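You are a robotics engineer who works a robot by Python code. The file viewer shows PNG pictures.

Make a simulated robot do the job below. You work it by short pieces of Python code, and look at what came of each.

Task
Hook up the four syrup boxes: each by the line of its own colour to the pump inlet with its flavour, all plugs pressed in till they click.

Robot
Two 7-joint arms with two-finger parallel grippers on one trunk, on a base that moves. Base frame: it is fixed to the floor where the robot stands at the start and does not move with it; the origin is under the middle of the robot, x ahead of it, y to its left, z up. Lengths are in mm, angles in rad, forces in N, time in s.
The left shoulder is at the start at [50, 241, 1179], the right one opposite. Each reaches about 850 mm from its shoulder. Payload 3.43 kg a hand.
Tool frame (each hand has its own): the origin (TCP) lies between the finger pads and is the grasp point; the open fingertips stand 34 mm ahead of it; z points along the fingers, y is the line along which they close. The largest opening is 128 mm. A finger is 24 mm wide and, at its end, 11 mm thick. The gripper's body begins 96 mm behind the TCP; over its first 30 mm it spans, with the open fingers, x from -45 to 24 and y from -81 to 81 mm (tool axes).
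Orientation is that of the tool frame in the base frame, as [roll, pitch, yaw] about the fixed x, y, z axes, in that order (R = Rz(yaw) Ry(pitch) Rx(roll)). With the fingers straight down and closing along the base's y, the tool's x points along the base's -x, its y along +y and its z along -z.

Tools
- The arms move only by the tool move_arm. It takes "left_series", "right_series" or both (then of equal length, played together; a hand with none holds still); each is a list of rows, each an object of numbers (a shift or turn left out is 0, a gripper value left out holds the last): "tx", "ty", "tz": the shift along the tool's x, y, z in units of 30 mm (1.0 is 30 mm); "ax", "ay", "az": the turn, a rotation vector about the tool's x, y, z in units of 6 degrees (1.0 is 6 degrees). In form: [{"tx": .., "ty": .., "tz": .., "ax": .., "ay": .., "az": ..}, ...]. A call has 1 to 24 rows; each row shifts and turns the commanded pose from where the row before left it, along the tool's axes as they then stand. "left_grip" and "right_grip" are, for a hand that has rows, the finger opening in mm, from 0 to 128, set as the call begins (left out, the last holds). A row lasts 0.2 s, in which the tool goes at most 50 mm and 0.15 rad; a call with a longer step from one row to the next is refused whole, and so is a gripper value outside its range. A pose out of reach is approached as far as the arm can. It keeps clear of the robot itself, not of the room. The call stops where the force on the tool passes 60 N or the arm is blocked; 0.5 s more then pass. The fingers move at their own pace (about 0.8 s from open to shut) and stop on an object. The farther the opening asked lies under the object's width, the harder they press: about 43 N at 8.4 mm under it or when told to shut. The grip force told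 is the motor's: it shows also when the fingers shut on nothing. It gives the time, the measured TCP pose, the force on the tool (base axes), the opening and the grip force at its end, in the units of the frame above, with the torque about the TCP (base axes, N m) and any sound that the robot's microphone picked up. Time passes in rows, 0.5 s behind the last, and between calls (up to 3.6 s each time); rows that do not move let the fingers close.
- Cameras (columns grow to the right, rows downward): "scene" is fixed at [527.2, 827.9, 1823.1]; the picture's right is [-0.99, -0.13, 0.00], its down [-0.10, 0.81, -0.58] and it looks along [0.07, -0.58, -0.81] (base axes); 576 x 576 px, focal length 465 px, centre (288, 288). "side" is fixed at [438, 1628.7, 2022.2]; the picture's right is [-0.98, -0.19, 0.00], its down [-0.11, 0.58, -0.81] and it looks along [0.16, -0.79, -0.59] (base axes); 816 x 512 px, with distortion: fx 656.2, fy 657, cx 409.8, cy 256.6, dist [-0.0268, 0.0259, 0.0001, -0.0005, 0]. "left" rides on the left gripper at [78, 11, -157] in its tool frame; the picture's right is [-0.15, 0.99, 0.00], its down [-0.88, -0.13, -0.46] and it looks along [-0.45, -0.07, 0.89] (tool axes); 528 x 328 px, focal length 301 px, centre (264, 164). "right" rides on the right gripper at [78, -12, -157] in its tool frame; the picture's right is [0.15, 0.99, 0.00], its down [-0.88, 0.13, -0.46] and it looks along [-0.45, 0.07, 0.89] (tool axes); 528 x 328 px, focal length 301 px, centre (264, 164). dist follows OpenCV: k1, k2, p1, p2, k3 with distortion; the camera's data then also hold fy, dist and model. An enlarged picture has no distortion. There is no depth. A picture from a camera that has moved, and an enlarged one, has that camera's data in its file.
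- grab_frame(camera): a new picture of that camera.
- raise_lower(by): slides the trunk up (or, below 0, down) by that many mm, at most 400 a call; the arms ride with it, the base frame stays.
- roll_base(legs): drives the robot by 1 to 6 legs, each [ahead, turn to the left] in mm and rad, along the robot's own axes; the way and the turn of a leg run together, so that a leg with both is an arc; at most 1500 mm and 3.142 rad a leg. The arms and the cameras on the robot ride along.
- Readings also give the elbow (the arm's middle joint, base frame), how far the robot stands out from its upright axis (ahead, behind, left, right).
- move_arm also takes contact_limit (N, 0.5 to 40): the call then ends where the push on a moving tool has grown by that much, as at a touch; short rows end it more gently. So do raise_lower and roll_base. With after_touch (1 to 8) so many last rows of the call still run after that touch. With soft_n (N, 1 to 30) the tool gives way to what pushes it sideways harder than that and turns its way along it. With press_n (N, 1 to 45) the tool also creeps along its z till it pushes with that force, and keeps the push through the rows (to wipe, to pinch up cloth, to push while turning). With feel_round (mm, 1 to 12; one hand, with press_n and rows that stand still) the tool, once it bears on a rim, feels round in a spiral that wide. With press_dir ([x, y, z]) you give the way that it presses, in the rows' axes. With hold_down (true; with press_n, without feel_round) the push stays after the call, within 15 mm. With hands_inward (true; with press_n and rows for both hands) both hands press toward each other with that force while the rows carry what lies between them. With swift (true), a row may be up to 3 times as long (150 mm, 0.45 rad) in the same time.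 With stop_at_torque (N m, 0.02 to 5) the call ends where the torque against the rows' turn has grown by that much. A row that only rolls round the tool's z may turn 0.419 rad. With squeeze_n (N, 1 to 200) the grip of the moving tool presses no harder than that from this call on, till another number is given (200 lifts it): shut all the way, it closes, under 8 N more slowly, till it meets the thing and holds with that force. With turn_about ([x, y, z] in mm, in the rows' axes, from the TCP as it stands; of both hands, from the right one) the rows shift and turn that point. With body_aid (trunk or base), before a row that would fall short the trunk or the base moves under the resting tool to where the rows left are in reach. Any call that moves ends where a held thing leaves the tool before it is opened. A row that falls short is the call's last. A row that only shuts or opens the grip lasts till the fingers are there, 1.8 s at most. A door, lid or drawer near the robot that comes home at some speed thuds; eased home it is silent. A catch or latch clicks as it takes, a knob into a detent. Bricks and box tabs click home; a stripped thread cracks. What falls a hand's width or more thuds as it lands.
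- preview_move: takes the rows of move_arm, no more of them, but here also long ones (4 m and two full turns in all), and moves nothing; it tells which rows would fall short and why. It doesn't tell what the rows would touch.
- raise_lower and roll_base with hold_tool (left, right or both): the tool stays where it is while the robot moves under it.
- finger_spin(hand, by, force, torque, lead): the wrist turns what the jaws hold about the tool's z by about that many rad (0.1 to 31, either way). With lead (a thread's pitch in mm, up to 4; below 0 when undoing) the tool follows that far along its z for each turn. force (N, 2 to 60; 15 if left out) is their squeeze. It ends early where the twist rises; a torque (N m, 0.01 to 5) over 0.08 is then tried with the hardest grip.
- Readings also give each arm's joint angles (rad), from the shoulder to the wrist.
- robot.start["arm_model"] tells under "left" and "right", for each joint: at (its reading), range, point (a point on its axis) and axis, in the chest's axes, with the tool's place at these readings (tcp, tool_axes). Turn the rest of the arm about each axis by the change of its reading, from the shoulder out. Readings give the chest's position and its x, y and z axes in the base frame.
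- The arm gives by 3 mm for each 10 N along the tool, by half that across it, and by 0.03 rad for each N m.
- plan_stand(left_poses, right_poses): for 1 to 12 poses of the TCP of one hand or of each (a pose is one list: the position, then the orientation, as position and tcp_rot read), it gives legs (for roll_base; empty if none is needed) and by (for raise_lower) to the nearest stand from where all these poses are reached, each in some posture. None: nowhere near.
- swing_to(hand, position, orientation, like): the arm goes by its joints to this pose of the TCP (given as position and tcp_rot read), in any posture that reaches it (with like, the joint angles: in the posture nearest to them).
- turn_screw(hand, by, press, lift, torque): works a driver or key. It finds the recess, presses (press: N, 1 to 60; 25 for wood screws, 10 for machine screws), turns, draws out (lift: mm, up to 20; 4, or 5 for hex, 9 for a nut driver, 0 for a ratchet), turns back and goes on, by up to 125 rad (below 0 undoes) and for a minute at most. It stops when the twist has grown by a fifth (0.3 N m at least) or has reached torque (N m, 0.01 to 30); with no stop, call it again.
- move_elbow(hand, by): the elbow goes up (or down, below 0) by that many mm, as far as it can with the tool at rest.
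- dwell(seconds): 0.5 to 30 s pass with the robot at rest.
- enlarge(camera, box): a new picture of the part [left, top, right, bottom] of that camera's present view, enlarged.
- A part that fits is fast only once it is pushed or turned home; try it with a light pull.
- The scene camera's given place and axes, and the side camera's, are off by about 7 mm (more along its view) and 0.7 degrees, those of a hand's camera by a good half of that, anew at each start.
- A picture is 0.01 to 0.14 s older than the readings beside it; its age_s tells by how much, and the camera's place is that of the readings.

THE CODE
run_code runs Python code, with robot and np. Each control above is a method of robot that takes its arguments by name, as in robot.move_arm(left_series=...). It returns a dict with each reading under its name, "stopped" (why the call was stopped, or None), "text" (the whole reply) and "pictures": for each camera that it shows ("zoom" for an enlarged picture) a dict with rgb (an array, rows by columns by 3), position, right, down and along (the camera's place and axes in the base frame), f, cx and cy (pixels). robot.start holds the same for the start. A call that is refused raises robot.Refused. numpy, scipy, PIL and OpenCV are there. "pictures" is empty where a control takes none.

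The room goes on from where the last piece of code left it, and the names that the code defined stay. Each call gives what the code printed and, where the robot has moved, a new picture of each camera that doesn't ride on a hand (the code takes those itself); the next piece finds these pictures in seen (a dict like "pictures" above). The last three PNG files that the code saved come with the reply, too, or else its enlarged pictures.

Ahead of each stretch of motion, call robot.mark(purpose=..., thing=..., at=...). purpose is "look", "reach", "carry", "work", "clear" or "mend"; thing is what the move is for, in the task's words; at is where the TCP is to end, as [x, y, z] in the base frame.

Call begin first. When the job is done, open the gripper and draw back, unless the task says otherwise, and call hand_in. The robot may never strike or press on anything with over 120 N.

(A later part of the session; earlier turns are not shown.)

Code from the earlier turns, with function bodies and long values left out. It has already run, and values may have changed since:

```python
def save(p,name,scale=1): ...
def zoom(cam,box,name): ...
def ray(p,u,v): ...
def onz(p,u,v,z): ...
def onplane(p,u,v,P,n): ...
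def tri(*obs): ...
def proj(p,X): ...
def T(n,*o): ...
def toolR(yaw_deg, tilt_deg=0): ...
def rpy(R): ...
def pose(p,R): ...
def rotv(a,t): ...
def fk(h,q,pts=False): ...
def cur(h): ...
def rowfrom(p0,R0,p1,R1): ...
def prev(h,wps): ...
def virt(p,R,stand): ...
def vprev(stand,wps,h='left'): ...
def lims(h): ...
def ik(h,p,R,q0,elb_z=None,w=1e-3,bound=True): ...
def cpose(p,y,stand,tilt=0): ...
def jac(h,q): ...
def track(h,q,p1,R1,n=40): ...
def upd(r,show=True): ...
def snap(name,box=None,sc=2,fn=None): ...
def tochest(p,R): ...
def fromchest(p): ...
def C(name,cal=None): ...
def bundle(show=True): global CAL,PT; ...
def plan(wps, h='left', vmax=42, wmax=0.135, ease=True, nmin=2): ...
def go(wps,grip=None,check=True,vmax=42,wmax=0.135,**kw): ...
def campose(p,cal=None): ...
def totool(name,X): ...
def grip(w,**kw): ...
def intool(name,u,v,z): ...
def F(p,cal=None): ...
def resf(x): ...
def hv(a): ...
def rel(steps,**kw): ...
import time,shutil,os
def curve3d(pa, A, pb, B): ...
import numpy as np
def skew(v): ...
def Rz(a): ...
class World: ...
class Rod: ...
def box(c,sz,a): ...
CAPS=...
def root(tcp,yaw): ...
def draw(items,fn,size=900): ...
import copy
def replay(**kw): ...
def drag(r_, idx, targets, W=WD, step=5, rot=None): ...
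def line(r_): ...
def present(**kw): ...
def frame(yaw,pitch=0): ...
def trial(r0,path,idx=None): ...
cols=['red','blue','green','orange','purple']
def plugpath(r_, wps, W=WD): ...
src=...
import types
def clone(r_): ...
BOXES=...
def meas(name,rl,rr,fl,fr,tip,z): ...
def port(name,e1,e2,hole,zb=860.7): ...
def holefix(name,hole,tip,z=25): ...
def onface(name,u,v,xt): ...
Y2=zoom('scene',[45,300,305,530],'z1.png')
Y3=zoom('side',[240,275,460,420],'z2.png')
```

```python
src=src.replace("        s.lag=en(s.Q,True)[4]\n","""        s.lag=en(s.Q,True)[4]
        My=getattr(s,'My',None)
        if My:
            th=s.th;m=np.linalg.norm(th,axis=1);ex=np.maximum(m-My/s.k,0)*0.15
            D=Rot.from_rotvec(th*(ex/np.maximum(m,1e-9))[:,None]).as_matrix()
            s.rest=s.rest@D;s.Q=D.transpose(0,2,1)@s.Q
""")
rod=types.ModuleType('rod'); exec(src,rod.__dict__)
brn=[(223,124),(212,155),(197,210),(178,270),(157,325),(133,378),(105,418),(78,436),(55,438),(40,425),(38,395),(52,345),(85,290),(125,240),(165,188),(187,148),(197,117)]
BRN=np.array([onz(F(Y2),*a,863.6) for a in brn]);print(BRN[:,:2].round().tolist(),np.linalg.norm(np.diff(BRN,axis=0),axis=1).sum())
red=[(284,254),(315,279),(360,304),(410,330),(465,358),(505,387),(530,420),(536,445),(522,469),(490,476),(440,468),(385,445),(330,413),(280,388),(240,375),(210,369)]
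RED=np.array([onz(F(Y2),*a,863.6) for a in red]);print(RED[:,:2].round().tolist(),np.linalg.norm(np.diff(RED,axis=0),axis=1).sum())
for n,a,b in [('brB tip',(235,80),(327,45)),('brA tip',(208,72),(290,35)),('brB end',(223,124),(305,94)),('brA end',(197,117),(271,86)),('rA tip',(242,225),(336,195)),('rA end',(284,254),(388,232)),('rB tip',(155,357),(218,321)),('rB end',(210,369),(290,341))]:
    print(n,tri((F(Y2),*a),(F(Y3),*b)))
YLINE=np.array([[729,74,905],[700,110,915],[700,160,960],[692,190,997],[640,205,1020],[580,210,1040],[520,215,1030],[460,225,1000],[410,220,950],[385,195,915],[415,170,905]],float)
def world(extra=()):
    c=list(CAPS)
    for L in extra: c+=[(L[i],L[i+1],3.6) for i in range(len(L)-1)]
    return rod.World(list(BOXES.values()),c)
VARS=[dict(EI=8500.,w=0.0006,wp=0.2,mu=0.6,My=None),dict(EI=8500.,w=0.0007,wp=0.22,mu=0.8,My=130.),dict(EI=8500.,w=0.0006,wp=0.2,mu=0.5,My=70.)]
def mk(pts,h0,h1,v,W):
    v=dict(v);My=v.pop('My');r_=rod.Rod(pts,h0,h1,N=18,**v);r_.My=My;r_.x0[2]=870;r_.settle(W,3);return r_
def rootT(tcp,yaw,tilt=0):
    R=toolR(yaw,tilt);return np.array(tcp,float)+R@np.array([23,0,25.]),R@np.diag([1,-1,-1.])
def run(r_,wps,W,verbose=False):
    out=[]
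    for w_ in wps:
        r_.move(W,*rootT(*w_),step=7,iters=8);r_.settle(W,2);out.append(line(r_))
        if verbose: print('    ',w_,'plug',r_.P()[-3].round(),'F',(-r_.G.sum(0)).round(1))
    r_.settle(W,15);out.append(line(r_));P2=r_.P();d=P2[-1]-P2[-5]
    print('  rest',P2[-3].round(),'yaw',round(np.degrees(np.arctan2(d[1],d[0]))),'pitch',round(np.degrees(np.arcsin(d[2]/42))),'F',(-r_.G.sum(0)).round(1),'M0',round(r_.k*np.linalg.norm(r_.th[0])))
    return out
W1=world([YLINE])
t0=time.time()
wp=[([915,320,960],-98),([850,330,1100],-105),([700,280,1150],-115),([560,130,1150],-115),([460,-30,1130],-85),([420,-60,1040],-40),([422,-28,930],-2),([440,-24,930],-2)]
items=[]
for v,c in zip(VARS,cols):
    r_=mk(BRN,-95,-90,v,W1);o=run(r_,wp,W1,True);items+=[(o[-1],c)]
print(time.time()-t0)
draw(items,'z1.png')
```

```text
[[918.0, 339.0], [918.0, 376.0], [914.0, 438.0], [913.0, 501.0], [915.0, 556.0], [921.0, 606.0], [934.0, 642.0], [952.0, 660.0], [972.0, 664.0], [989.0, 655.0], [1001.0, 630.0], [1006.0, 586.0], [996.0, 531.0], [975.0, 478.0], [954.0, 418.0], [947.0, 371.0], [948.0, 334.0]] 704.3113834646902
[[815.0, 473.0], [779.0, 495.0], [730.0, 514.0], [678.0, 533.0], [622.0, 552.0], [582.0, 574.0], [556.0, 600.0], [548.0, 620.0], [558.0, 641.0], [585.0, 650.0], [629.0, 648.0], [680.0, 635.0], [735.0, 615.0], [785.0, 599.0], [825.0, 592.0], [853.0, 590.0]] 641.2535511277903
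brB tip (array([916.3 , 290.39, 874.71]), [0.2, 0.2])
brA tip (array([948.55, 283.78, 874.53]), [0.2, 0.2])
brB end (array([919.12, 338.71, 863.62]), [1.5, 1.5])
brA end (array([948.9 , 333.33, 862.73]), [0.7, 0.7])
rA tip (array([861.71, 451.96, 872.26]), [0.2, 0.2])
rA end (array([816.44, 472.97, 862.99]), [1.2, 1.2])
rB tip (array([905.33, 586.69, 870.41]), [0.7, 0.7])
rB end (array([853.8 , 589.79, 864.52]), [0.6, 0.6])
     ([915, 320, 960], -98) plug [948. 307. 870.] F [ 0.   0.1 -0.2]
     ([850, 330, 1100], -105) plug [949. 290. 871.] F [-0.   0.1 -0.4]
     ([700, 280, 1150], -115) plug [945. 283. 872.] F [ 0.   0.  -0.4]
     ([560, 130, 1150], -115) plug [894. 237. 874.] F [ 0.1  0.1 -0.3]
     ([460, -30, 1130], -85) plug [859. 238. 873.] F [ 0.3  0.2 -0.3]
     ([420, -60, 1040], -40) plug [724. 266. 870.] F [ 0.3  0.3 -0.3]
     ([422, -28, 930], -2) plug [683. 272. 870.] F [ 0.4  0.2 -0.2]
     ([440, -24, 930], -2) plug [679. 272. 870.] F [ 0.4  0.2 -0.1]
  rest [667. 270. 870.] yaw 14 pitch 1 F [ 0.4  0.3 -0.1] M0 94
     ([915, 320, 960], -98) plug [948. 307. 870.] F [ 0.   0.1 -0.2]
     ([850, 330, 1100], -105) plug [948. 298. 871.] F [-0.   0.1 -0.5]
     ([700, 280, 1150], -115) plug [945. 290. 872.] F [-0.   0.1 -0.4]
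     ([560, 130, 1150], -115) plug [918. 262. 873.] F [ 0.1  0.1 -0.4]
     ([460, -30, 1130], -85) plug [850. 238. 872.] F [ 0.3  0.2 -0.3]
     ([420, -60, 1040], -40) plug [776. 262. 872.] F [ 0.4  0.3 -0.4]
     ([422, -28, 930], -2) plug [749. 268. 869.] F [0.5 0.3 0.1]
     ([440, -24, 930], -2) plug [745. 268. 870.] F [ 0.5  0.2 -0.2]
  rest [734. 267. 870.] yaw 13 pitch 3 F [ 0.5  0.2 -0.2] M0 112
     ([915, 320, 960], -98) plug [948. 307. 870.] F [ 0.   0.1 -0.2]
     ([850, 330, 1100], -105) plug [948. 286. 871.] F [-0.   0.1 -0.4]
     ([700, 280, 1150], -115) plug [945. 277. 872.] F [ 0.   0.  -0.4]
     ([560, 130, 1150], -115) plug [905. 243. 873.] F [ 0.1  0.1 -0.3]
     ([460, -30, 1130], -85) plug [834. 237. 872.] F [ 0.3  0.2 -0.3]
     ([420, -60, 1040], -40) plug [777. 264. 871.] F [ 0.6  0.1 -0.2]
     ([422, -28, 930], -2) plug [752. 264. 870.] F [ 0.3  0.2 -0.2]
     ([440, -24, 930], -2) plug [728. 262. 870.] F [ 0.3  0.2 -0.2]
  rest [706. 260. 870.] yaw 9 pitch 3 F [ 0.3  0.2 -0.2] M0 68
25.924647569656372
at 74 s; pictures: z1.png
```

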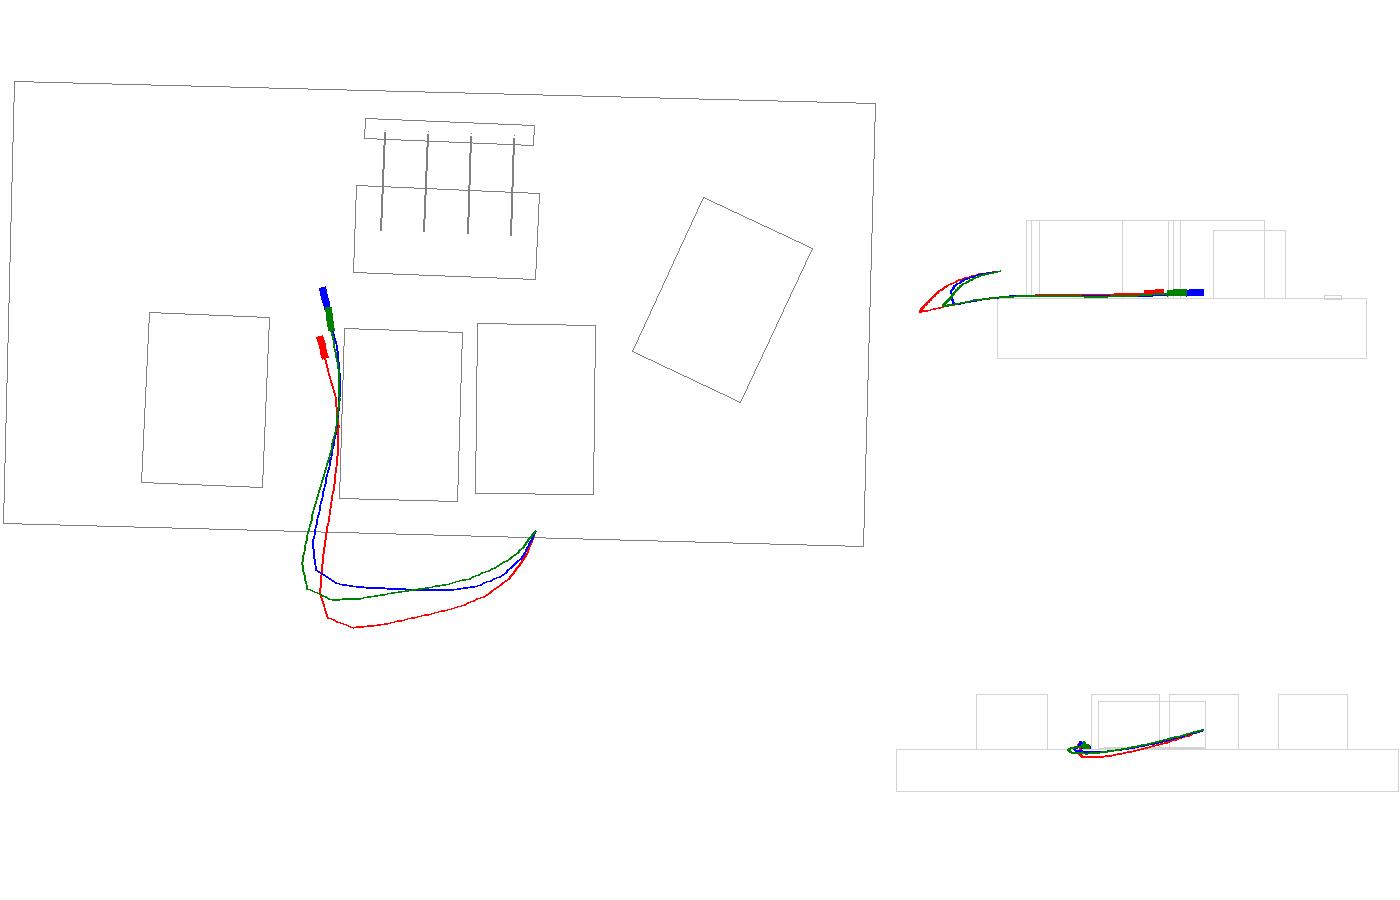

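```python
src2=src.replace("np.repeat(np.arange(N),8)","np.repeat(np.arange(N),6)").replace("np.arange(1,9)/8","np.arange(1,7)/6").replace("np.full(8*N,3.6)","np.full(6*N,3.6)").replace("np.repeat(s.L[:N],8)/8*w","np.repeat(s.L[:N],6)/6*w")
i0=src2.index('class World');i1=src2.index('class Rod')
src2=src2[:i0]+'''class World:
    def __init__(s,boxes,caps):
        s.C=np.array([b[0] for b in boxes]);s.H=np.array([b[1] for b in boxes]);s.R=np.array([Rz(b[2]) for b in boxes])
        s.A=np.array([c[0] for c in caps]);s.U=np.array([c[1]-c[0] for c in caps]);s.rr=np.array([c[2] for c in caps]);s.uu=(s.U**2).sum(1)
    def contacts(s,P,r):
        q=(P[None]-s.C[:,None])@s.R;d=np.abs(q)-s.H[:,None];dm=d.max(2)
        b,i=np.nonzero(dm<r[None]);dd=d[b,i];o=np.maximum(dd,0);no=np.sqrt((o*o).sum(1));dist=no+np.minimum(dm[b,i],0)-r[i]
        n=np.where(no[:,None]>1e-9,o/np.maximum(no,1e-9)[:,None],np.eye(3)[dd.argmax(1)])*np.sign(q[b,i]);n=np.einsum('kij,kj->ki',s.R[b],n);m=dist<0
        w=P[None]-s.A[:,None];t=np.clip((w@s.U[:,:,None])[:,:,0]/s.uu[:,None],0,1);w=w-t[:,:,None]*s.U[:,None];nw=np.sqrt((w*w).sum(2));d2=nw-s.rr[:,None]-r[None]
        c,j=np.nonzero(d2<0)
        return np.r_[i[m],j],np.vstack([n[m],w[c,j]/nw[c,j][:,None]]),np.r_[-dist[m],-d2[c,j]]
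'''+src2[i1:]
rod=types.ModuleType('rod'); exec(src2,rod.__dict__)
def world(extra=()):
    c=list(CAPS)
    for L in extra: c+=[(L[i],L[i+1],5.5) for i in range(len(L)-1)]
    return rod.World(list(BOXES.values()),c)
def mk(pts,h0,h1,v,W,N=16):
    v=dict(v);My=v.pop('My');r_=rod.Rod(pts,h0,h1,N=N,**v);r_.My=My;r_.x0[2]=870;r_.settle(W,3);return r_
def quick(r0,wps,W):
    r_=copy.deepcopy(r0)
    for w_ in wps: r_.move(W,*rootT(*w_),step=9,iters=6)
    r_.settle(W,12);P2=r_.P();d=P2[-1]-P2[-5]
    return r_,P2[-3],np.degrees(np.arctan2(d[1],d[0])),np.degrees(np.arcsin(np.clip(d[2]/42,-1,1)))
def boxd(n,p):
    c,h,a=BOXES[n];q=np.abs((p-c)@rod.Rz(a))[:2]-h[:2];return np.linalg.norm(np.maximum(q,0))+min(q.max(),0)
def margin(p,pitch):
    if abs(pitch)>35: return -30
    if p[2]>985: return max(-boxd(n,p) for n in('lemon','cola','lime','cherry'))-8
    if p[2]<855 or p[2]>930: return -40
    m=min([boxd(n,p)-32 for n in('lemon','cola','lime','cherry','pump')]+[1000-p[0],-boxd('table',p)-15])
    dz=max(0,p[1]-215,-25-p[1]);dx=max(0,880-p[0],p[0]-990)
    return min(m,np.hypot(dz,dx)-25)
W1=world([YLINE])
RA=[mk(RED,-25,-3.5,v,W1) for v in VARS];RB=[mk(RED[::-1],-3.5,-25,v,W1) for v in VARS]
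fin=[([736,134,1045],-2.4),([738,134,930],-2.4),([754,134,930],-2.4)]
RES=[];rg=np.random.default_rng(1);t0=time.time()
def sample(which):
    s0,y0=(([833,465],-25) if which=='A' else ([875,588],-3.5))
    w1=([s0[0]+rg.uniform(-60,30),s0[1]+rg.uniform(-40,20),rg.uniform(1040,1140)],y0+rg.uniform(-25,25))
    w2=([rg.uniform(480,880),rg.uniform(50,480),rg.uniform(1080,1200)],rg.uniform(-100,50))
    w3=([rg.uniform(560,800),rg.uniform(-100,250),rg.uniform(1080,1180)],rg.uniform(-70,40))
    return [w1,w2,w3]
while time.time()-t0<100:
    wh='AB'[len(RES)%2];w_=sample(wh)
    r_,p,y,pt=quick((RA if wh=='A' else RB)[1],w_+fin,W1);RES.append((margin(p,pt),wh,w_,p,y,pt,line(r_)))
print(len(RES))
for m,wh,w_,p,y,pt,L in sorted(RES,key=lambda a:-a[0]): print(round(m),wh,p.round(),round(y),round(pt),[(np.round(a).astype(int).tolist(),round(b)) for a,b in w_])
draw([(a[-1],'red' if a[1]=='A' else 'blue') for a in RES],'z1.png')
```

```text
40
115 B [867. 468. 871.] -38 -12 [([879, 581, 1082], 17), ([822, 145, 1100], 37), ([598, 165, 1111], -30)]
91 B [909. 456. 873.] 1 -24 [([832, 572, 1063], 14), ([636, 469, 1155], 4), ([685, 8, 1120], 34)]
64 A [928. 316. 873.] 2 -24 [([809, 446, 1137], -41), ([726, 67, 1091], -69), ([798, 154, 1167], -65)]
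58 B [832. 317. 869.] 20 0 [([876, 574, 1082], 7), ([603, 271, 1111], -41), ([688, -45, 1108], -24)]
54 A [801. 360. 873.] 32 -23 [([819, 472, 1070], -12), ([690, 114, 1196], -40), ([631, 196, 1092], 11)]
52 B [538. 645. 877.] 126 -34 [([819, 580, 1086], -25), ([737, 417, 1151], -61), ([762, 78, 1131], 13)]
45 B [792. 342. 870.] -24 6 [([854, 589, 1056], -9), ([488, 85, 1106], -38), ([671, 210, 1112], -68)]
30 B [778. 375. 871.] -7 8 [([848, 552, 1104], -26), ([507, 84, 1113], -14), ([753, -6, 1108], 21)]
28 A [468. 603. 871.] 98 -12 [([833, 467, 1056], -49), ([506, 465, 1157], 42), ([644, 164, 1087], -52)]
25 B [602. 671. 875.] 110 -30 [([898, 585, 1052], -23), ([666, 90, 1156], -8), ([568, 183, 1159], 31)]
23 A [463. 610. 871.] 99 -11 [([776, 436, 1107], -21), ([543, 459, 1099], -23), ([595, 151, 1108], -55)]
21 A [719. 671. 874.] 75 -26 [([840, 433, 1121], -8), ([551, 320, 1104], -63), ([679, 83, 1128], -10)]
21 A [609. 675. 876.] 101 -31 [([791, 454, 1079], -19), ([580, 93, 1137], -4), ([652, 246, 1121], -37)]
20 B [586. 676. 876.] 98 -33 [([882, 575, 1061], 17), ([487, 181, 1200], -61), ([764, 112, 1161], -1)]
18 A [898. 275. 874.] -8 -28 [([784, 447, 1049], -20), ([584, 164, 1115], -85), ([738, 128, 1141], -66)]
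10 B [765. 682. 873.] 50 -22 [([893, 592, 1100], -14), ([793, 158, 1089], 44), ([690, 171, 1133], -3)]
3 B [857. 261. 870.] 5 1 [([879, 591, 1121], -15), ([731, 395, 1187], 36), ([777, -66, 1118], -20)]
-1 B [581. 697. 874.] 99 -29 [([840, 548, 1105], 7), ([814, 171, 1106], -4), ([753, 237, 1095], -17)]
-2 B [775. 259. 871.] 4 -11 [([890, 552, 1123], -20), ([630, 186, 1163], -73), ([655, -98, 1106], -24)]
-12 B [852. 246. 870.] 0 1 [([840, 581, 1096], -4), ([650, 298, 1196], -31), ([761, -80, 1119], -8)]
-13 B [674. 707. 871.] 70 -26 [([834, 595, 1068], 17), ([686, 181, 1101], -27), ([650, 118, 1130], -66)]
-16 A [914. 224. 873.] -18 -24 [([848, 428, 1123], -9), ([850, 336, 1099], -34), ([665, 121, 1118], 4)]
-18 B [804. 242. 870.] -2 -7 [([888, 576, 1067], -14), ([859, 464, 1158], -58), ([731, -24, 1112], -10)]
-20 A [706. 333. 870.] 16 -5 [([823, 481, 1040], -42), ([768, 220, 1115], 44), ([623, 150, 1176], 14)]
-22 B [875. 235. 870.] -2 1 [([845, 595, 1070], -6), ([534, 223, 1104], -61), ([740, -2, 1129], 38)]
-25 A [937. 208. 874.] -26 -26 [([847, 429, 1049], -2), ([781, 195, 1096], -42), ([641, 206, 1122], -61)]
-25 A [662. 532. 994.] 79 -3 [([791, 484, 1116], -32), ([737, 214, 1126], -24), ([564, 73, 1177], -39)]
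-26 B [660. 720. 865.] 85 -27 [([902, 594, 1119], 9), ([719, 445, 1163], -25), ([579, 71, 1101], -55)]
-30 A [846. 256. 878.] -12 -39 [([819, 482, 1054], -3), ([605, 232, 1179], -39), ([692, -90, 1155], -11)]
-30 A [716. 654. 878.] 84 -39 [([786, 474, 1108], -11), ([557, 395, 1103], -88), ([765, 201, 1168], -18)]
-30 A [789. 239. 882.] 5 -52 [([854, 450, 1099], -49), ([749, 445, 1179], 33), ([718, -14, 1157], -47)]
-30 A [825. 295. 880.] 19 -45 [([783, 463, 1078], -14), ([742, 235, 1184], -5), ([754, 20, 1134], -48)]
-30 B [557. 634. 894.] 116 -42 [([905, 563, 1066], -25), ([583, 378, 1164], -81), ([650, 47, 1146], -20)]
-30 A [815. 298. 880.] 7 -47 [([826, 475, 1113], -32), ([659, 208, 1093], -70), ([628, 10, 1111], -7)]
-30 A [794. 324. 881.] 36 -47 [([806, 471, 1043], -28), ([629, 255, 1095], -67), ([695, 36, 1159], -3)]
-30 A [817. 237. 880.] -2 -47 [([829, 440, 1080], -3), ([740, 302, 1088], -92), ([611, -52, 1178], -70)]
-30 B [504. 669. 878.] 113 -37 [([833, 569, 1094], -7), ([529, 465, 1163], 25), ([646, 231, 1161], 38)]
-30 A [817. 237. 881.] 0 -47 [([816, 473, 1104], -22), ([828, 135, 1092], -41), ([593, 95, 1137], -56)]
-31 B [642. 726. 858.] 85 -32 [([819, 558, 1059], -2), ([660, 462, 1194], 19), ([721, 196, 1174], -68)]
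-40 A [413. 618. 849.] 112 -23 [([860, 468, 1094], -36), ([544, 467, 1142], -83), ([710, 172, 1141], 31)]
at 74 s; pictures: z1.png
```

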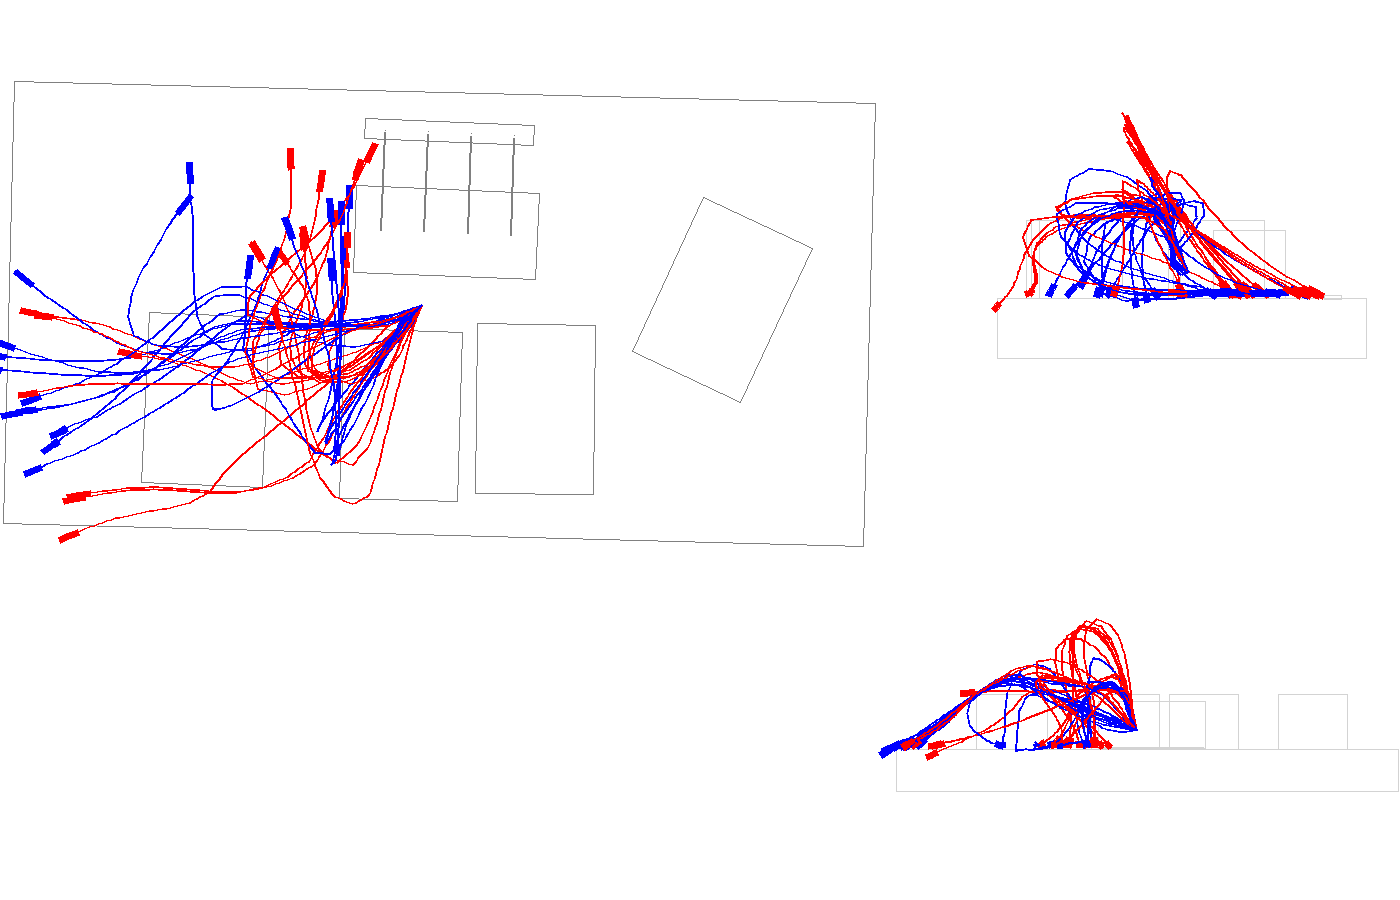

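```python
def compare(cands,RS_,fin,W,fn='z1.png'):
    items=[]
    for (n,(wh,w_)),c in zip(cands.items(),cols*3):
        s=n+' '+c+': '
        for r0 in RS_[wh]:
            r_,p,y,pt=quick(r0,w_+fin,W);s+=' | %s y%d p%d m%d'%(p.round().astype(int).tolist(),y,pt,margin(p,pt));items.append((line(r_),c))
        print(s)
    draw(items,fn)
cands={'A direct':('A',[([830,440,1000],-28),([800,300,1090],-35),([750,170,1090],-15)]),
'A low':('A',[([825,440,930],-35),([770,300,960],-45),([738,200,960],-25),([737,140,950],-4)]),
'B direct':('B',[([870,560,1000],-10),([820,350,1090],-20),([760,180,1090],-10)]),
'B wide':('B',[([875,570,1040],0),([840,330,1100],10),([800,100,1100],10)]),
'A wide':('A',[([830,440,1040],-35),([810,260,1100],-50),([780,70,1100],-50)]),
}
compare(cands,{'A':RA,'B':RB},fin[0:],W1)
```

```text
A direct red:  | [928, 217, 873] y-19 p-23 m-23 | [946, 252, 874] y-13 p-25 m11 | [1006, 213, 870] y-30 p2 m-9
A low blue:  | [1007, 202, 870] y-28 p-1 m-8 | [697, 750, 856] y92 p-10 m-56 | [1052, 305, 869] y-8 p3 m-52
B direct green:  | [700, 718, 865] y75 p-29 m-25 | [665, 725, 859] y79 p-29 m-31 | [792, 668, 873] y44 p-22 m23
B wide orange:  | [841, 237, 871] y-7 p-14 m-21 | [924, 340, 873] y-6 p-21 m76 | [625, 688, 873] y109 p-22 m7
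A wide purple:  | [895, 429, 870] y18 p-3 m105 | [903, 232, 874] y-25 p-26 m-22 | [1004, 157, 870] y-33 p-2 m-11
at 74 s; pictures: z1.png
```

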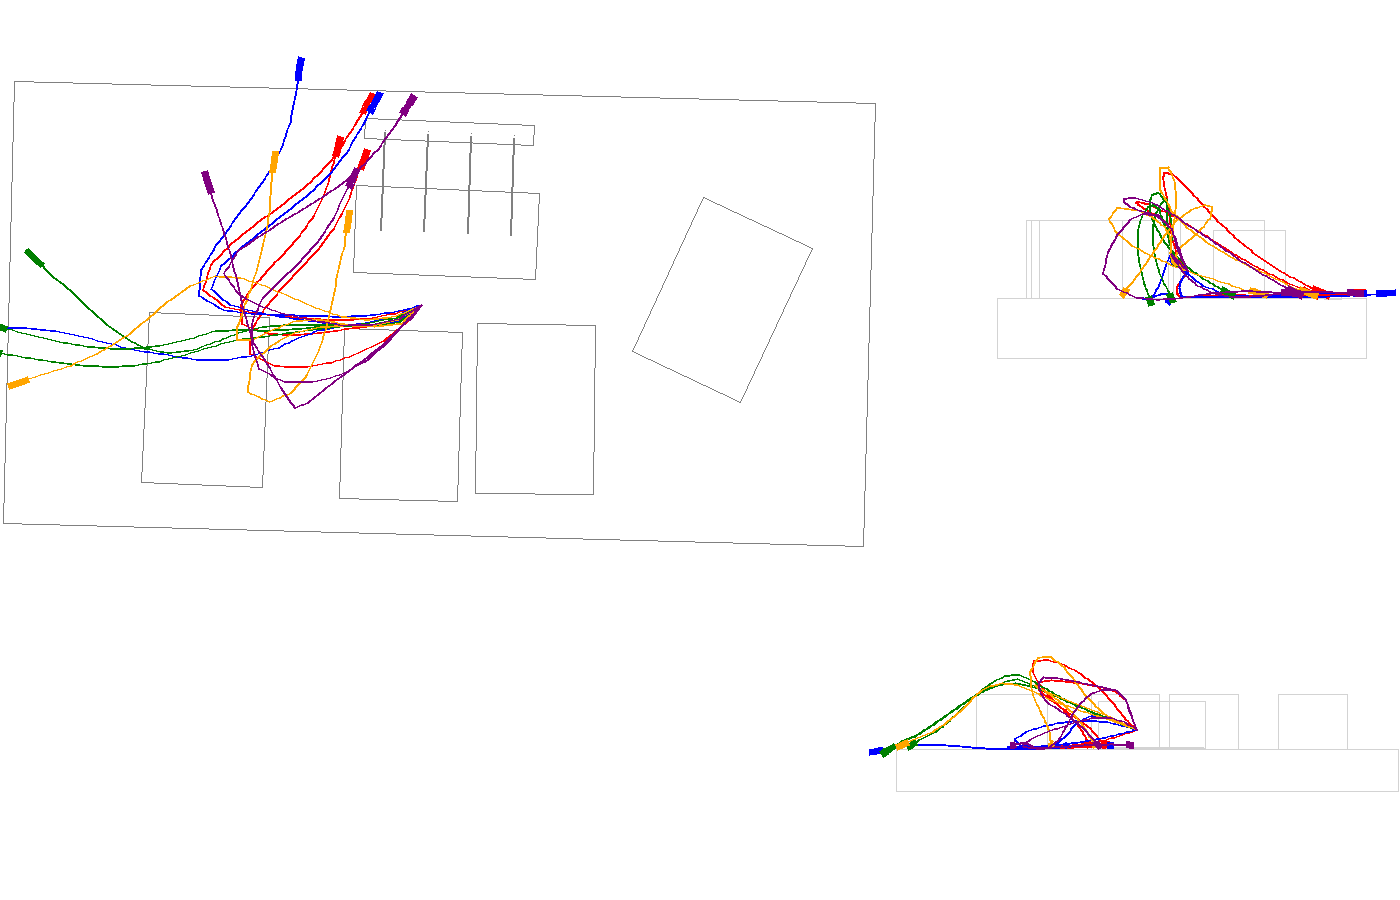

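```python
RES2=[]
def search(samp,RS_,fin,W,T,out):
    t0=time.time()
    while time.time()-t0<T:
        wh,w_=samp();rs=[]
        for k in (1,2,0):
            r_,p,y,pt=quick(RS_[wh][k],w_+fin,W);rs.append((margin(p,pt),p,y,pt,line(r_)))
            if rs[-1][0]<0: break
        out.append((min(a[0] for a in rs)+100*(len(rs)-3),wh,w_,rs))
def top(out,n=8):
    for m,wh,w_,rs in sorted(out,key=lambda a:-a[0])[:n]:
        print(round(m),wh,[(np.round(a).astype(int).tolist(),round(b)) for a,b in w_],[(a[1].round().astype(int).tolist(),round(a[2]),round(a[3])) for a in rs])
def samp():
    wh='AB'[rg.integers(2)];s0,y0=(([833,465],-25) if wh=='A' else ([875,588],-3.5))
    return wh,[([s0[0]-20,s0[1]-20,1060],y0-5),([rg.uniform(520,760),rg.uniform(120,350),rg.uniform(1090,1140)],rg.uniform(-60,20)),([rg.uniform(560,720),rg.uniform(-20,180),rg.uniform(1090,1130)],rg.uniform(-40,20))]
search(samp,{'A':RA,'B':RB},fin,W1,230,RES2);print(len(RES2));top(RES2,12)
```

```text
54
69 B [([855, 568, 1060], -8), ([649, 324, 1127], -27), ([638, 74, 1125], -32)] [([855, 405, 860], -4, -5), ([931, 396, 872], -13, -18), ([867, 428, 870], 0, 2)]
21 A [([813, 445, 1060], -30), ([665, 267, 1112], 11), ([694, 167, 1108], 4)] [([933, 348, 870], 0, -2), ([699, 669, 875], 81, -29), ([667, 673, 875], 92, -28)]
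13 B [([855, 568, 1060], -8), ([614, 234, 1099], 6), ([614, 118, 1099], -19)] [([788, 678, 873], 36, -23), ([857, 591, 872], 6, -21), ([816, 666, 873], 34, -23)]
2 B [([855, 568, 1060], -8), ([529, 144, 1116], 8), ([629, -19, 1098], 6)] [([857, 260, 869], 3, 0), ([981, 478, 870], -11, 5), ([787, 403, 871], 19, 11)]
1 B [([855, 568, 1060], -8), ([578, 196, 1119], 20), ([608, 74, 1115], 1)] [([925, 307, 872], -20, -18), ([823, 608, 873], 17, -24), ([809, 261, 876], 6, -33)]
-30 B [([855, 568, 1060], -8), ([622, 243, 1112], -12), ([640, 63, 1117], -20)] [([864, 393, 870], -5, 1), ([936, 354, 871], -27, -11), ([805, 267, 879], 10, -40)]
-30 B [([855, 568, 1060], -8), ([543, 329, 1128], -46), ([692, 40, 1115], -19)] [([900, 337, 873], -14, -24), ([934, 398, 872], -17, -16), ([815, 237, 877], -3, -35)]
-30 B [([855, 568, 1060], -8), ([558, 166, 1104], -11), ([694, 24, 1114], -8)] [([920, 459, 872], 13, -20), ([991, 410, 870], -22, 5), ([777, 242, 877], -5, -36)]
-30 B [([855, 568, 1060], -8), ([659, 307, 1101], -20), ([576, 83, 1122], 20)] [([909, 351, 871], -34, -14), ([876, 502, 872], -21, -19), ([805, 244, 878], -1, -38)]
-30 B [([855, 568, 1060], -8), ([587, 270, 1137], 4), ([606, 26, 1121], 2)] [([925, 366, 872], -24, -18), ([969, 355, 870], -35, 5), ([796, 276, 878], 13, -38)]
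-30 B [([855, 568, 1060], -8), ([728, 226, 1124], 9), ([623, 122, 1120], -35)] [([554, 651, 877], 123, -35), ([559, 688, 874], 111, -25), ([530, 651, 878], 123, -38)]
-30 A [([813, 445, 1060], -30), ([616, 224, 1136], -54), ([585, 175, 1127], -31)] [([789, 683, 873], 74, -23), ([624, 667, 875], 98, -30), ([633, 652, 877], 95, -35)]
at 74 s; pictures: none, as the robot has not moved
```

```python
w=[([436,168,1040],-3),([480,160,1105],-6),([640,190,1110],-8),([790,380,1090],-8),([868,575,1010],-4),([875,588,955],-3.5)]
rows,pts=plan(w);print(len(rows),robot.preview_move(left_series=rows)['text'])
print(prev('left',[(np.array(p),toolR(y)) for p,y in w+[([875,588,895],-3.5),([855,568,1060],-8),([640,300,1120],-25),([645,60,1120],-28),([736,134,1045],-2.4),([738,134,930],-2.4)]])['text'])
```

```text
23 left hand would fall short: row 18, 19, 20, 21, 22 (row 18: joint 2, 6 at its end (1 is at the shoulder); short by 24.0 mm and 0.0 rad; another posture of the arm reaches the last pose; with body_aid the robot looks for a place from which the rows are in reach)
left hand would fall short: row 5, 6, 7, 8, 9 (row 5: joint 2, 6 at its end (1 is at the shoulder); short by 147.0 mm and 0.035 rad; another posture of the arm reaches the last pose; with body_aid the robot looks for a place from which the rows are in reach)
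at 74 s; pictures: scene, side
```

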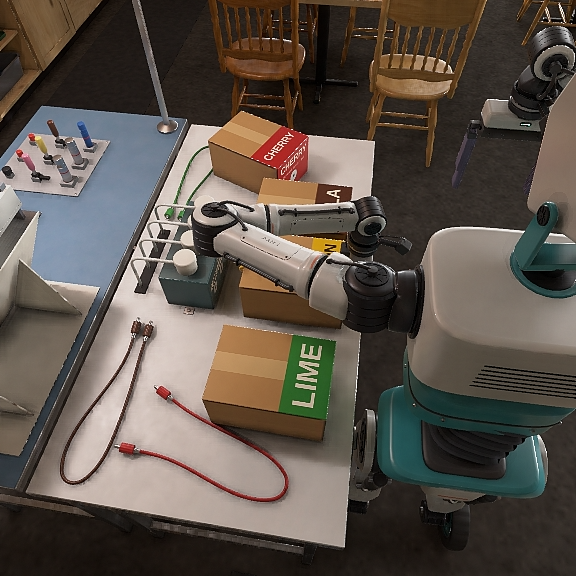

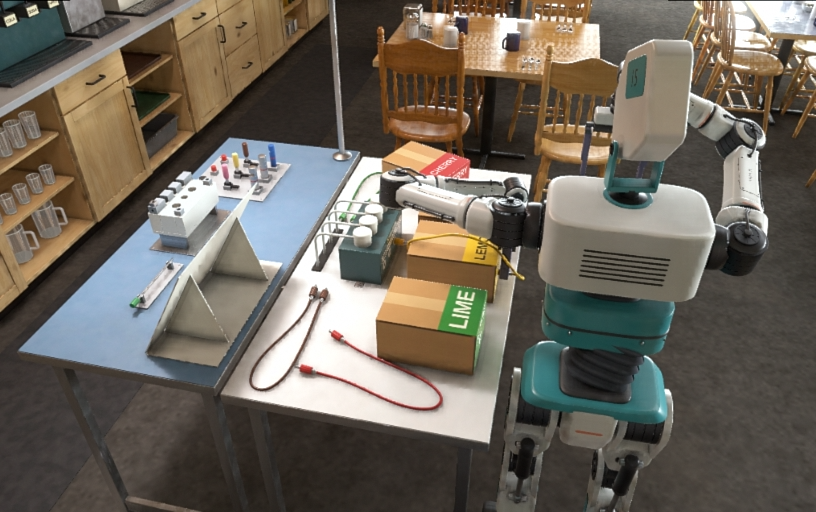

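```python
def sh(wps,back): 
    d=np.array([0.018*back,back,0]);return [(np.array(p,float)-d,toolR(*y)) for p,*y in wps]
w1=[([436,168,1040],-3),([480,160,1105],-6),([640,190,1110],-8)]
w2=[([790,480,1080],-6),([868,578,1000],-4),([875,588,895],-3.5),([855,568,1060],-8),([640,300,1120],-25),([645,60,1120],-28),([736,134,1045],-2.4),([738,134,930],-2.4),([754,134,930],-2.4),([750,134,1080],-2.4),([860,400,1000],0),([860,400,895],0)]
for b in (130,160,190): print(b,prev('left',sh(w1,0)+sh(w2,b))['text'][:300])
```

```text
130 every row is in reach
160 every row is in reach
190 every row is in reach
at 74 s; pictures: scene, side
```

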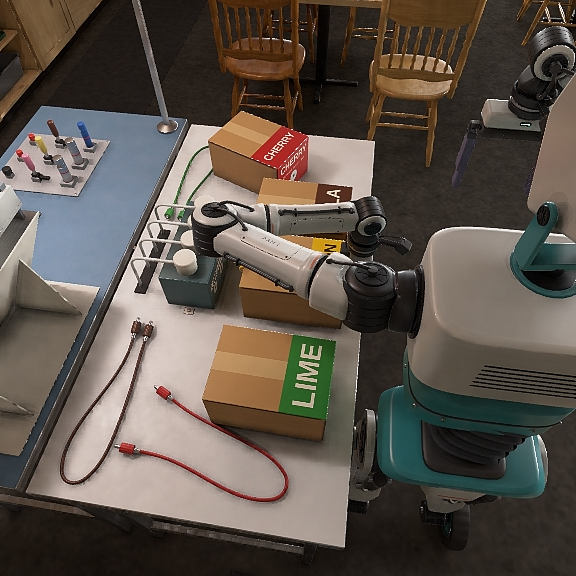

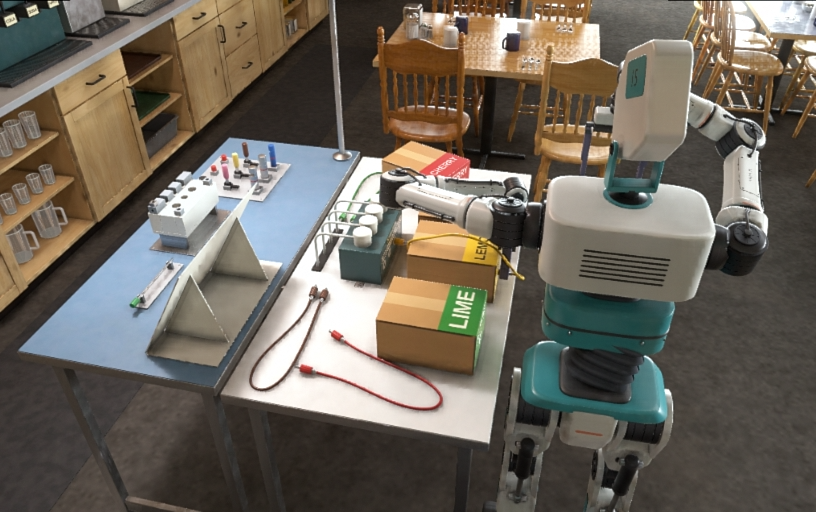

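```python
robot.mark(purpose='clear',thing='second plug of the yellow line',at=[640,190,1110])
grip(32)
go([([436,166,1035],-3),([480,158,1108],-6),([640,190,1112],-8)])
snap('e0')
Y1=zoom('side',[380,205,560,305],'z1.png');Y2=zoom('scene',[215,215,395,345],'z2.png')
```

```text
t 75.1 stop None L [439.2, 169.0, 930.1] [-3.141, 0.009, 3.11] F [-0.2, -0.2, 0.8] Tq [0.03, -0.01, 0.04] w 32.5 0.1
   q [1.386, 1.183, -1.632, 2.457, 1.342, -1.489, 2.845] elb [718.2, 265.9, 1193.1] base [202.6, 458.6, -1.589] chest [202.1, 458.3, 1223.5]
   * left_mean force [0.82, -0.27, 0.19]
   * right_mean force [0.23, 0.12, 0.21]
   * left joints allow a turn about the tool's z of [5.76, -0.175]
t 77.6 stop None L [640.1, 190.7, 1112.5] [-3.141, -0.007, 2.996] F [-0.7, 0.1, -0.1] Tq [0.0, -0.01, -0.02] w 32.5 0.1
   q [1.7, 1.763, -1.206, 2.176, 1.852, -1.983, 1.913] elb [753.1, 441.8, 1220.7] base [202.6, 458.6, -1.589] chest [202.2, 458.7, 1221.1]
   * left joints allow a turn about the tool's z of [4.887, -1.047]
at 78 s; pictures: scene, side, e0.png, z1.png, z2.png
```

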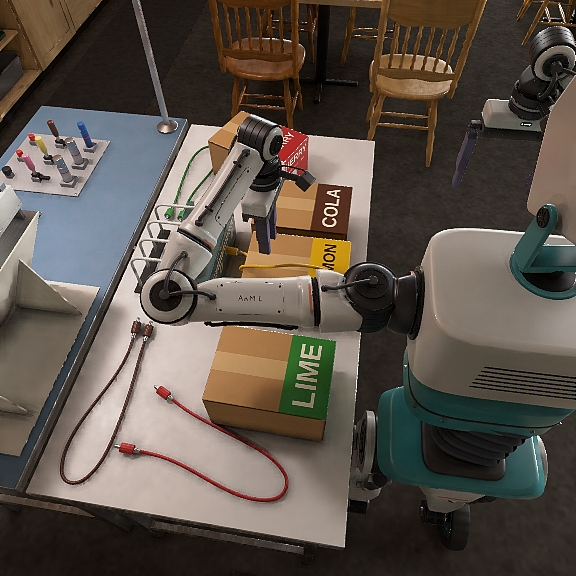

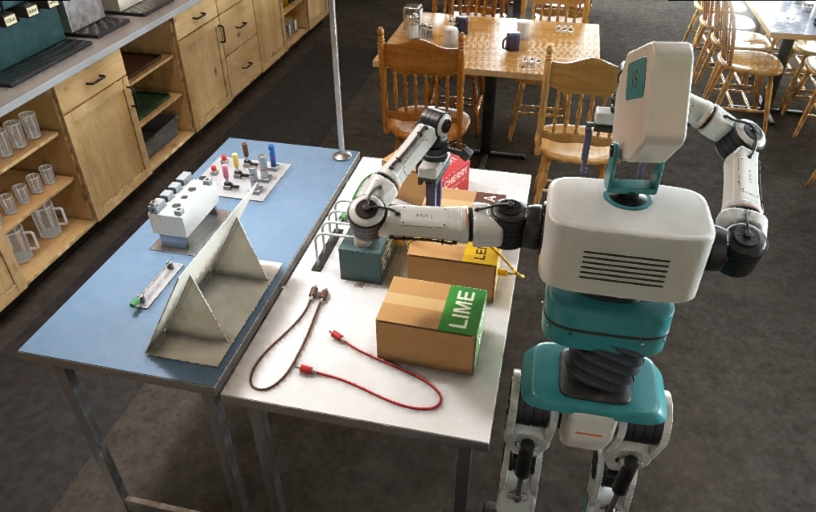

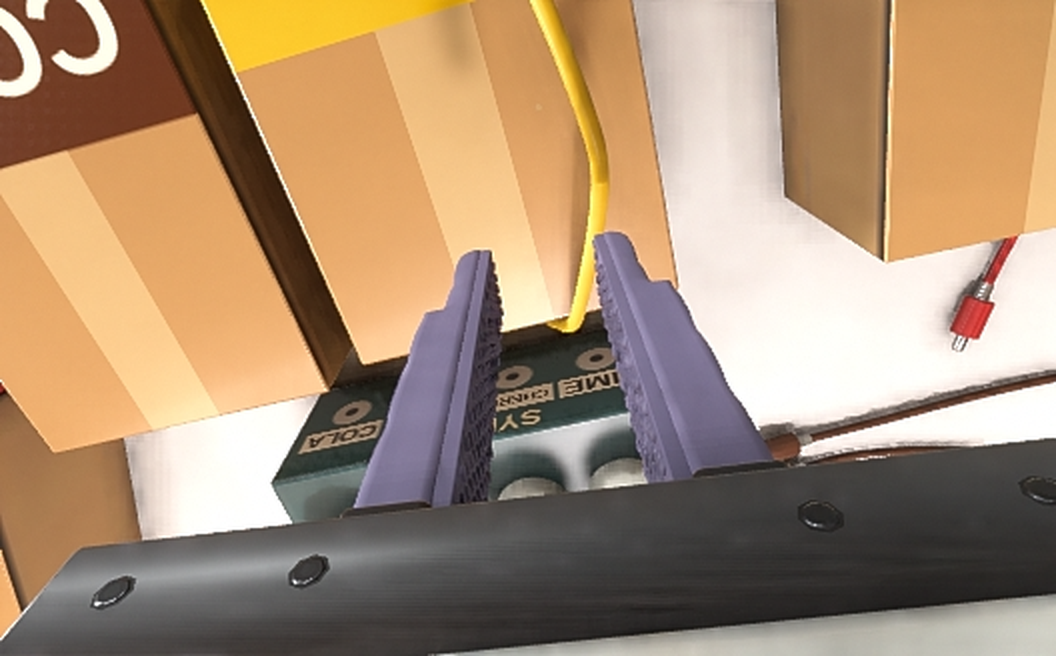

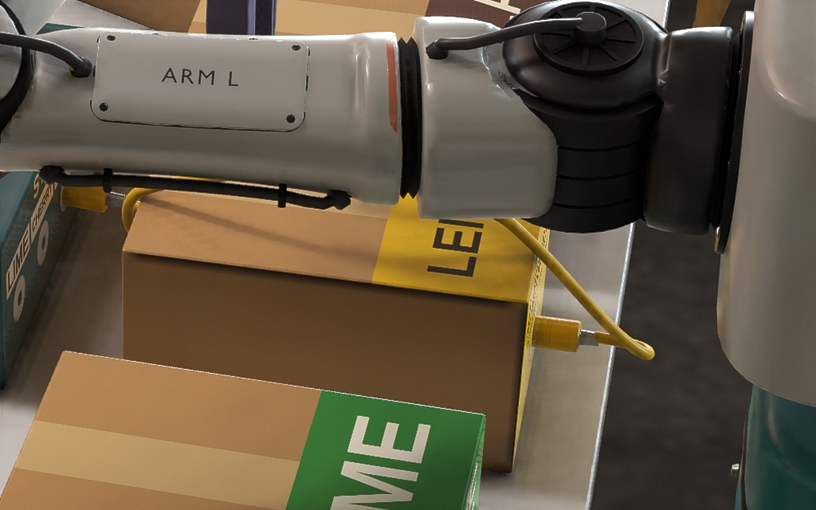

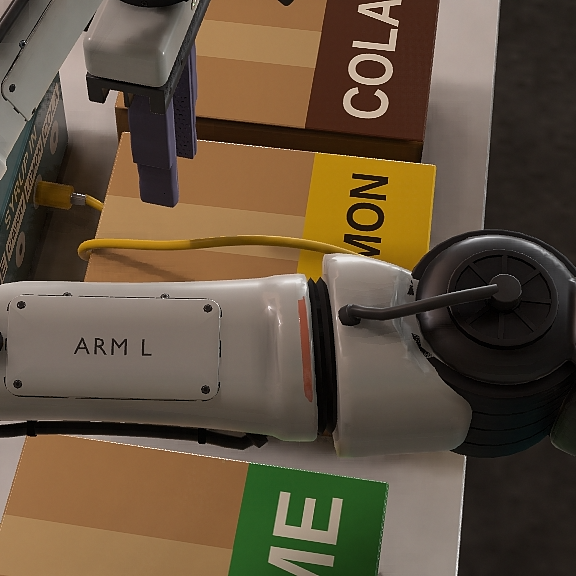

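```python
A=[(570,325),(585,280),(599,210),(596,150),(575,75),(545,5)]
B=[(84,250),(100,243),(140,243),(180,244),(220,242),(270,239),(310,243),(350,252)]
YL=curve3d(C('e0'),A,F(Y2),B);print(YL)
robot.mark(purpose='reach',thing='first plug of the red (cherry) line',at=[875,588,896])
r=upd(robot.roll_base(legs=[[-155,0.0]]))
go([([790,490,1075],-6),([866,578,1000],-4),([875,588.5,950],-3.5)])
snap('e1');snap('e1z',[215,85,335,175],2,'z1.png')
Y1=zoom('side',[275,340,345,390],'z2.png')
```

```text
[[ 706.5   187.88  982.29    0.91]
 [ 672.16  201.95 1012.27    0.09]
 [ 636.02  214.93 1032.95    0.04]
 [ 611.24  218.74 1042.56    0.1 ]
 [ 584.04  217.52 1047.56    0.12]
 [ 561.14  213.57 1046.05    0.05]]
t 82.3 stop stopped in leg 1: the robot was blocked (the scanner: something stands in the base's way); the commanded pose is now the measured one L [641.2, 273.2, 1111.7] [-3.141, -0.005, 2.996] F [0.0, 0.6, -0.2] Tq [0.01, 0.0, 0.01] w 32.5 0.1
   q [1.698, 1.761, -1.206, 2.178, 1.85, -1.983, 1.916] elb [751.8, 523.3, 1221.3] base [203.8, 540.5, -1.584] chest [203.8, 542.9, 1220.0]
   * stops so far 1
   * stopped in leg 1 the robot was blocked (the scanner: something stands in the base's way); the commanded pose is now the measured one
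PREVIEW left hand would fall short: row 10, 11, 12, 13 (row 10: joint 2, 6 at its end (1 is at the shoulder); short by 36.0 mm and 0.017 rad; another posture of the arm reaches the last pose; with body_aid the robot looks for a place from which the rows are in reach)
at 82 s; pictures: scene, side, e1.png, z1.png, z2.png
```

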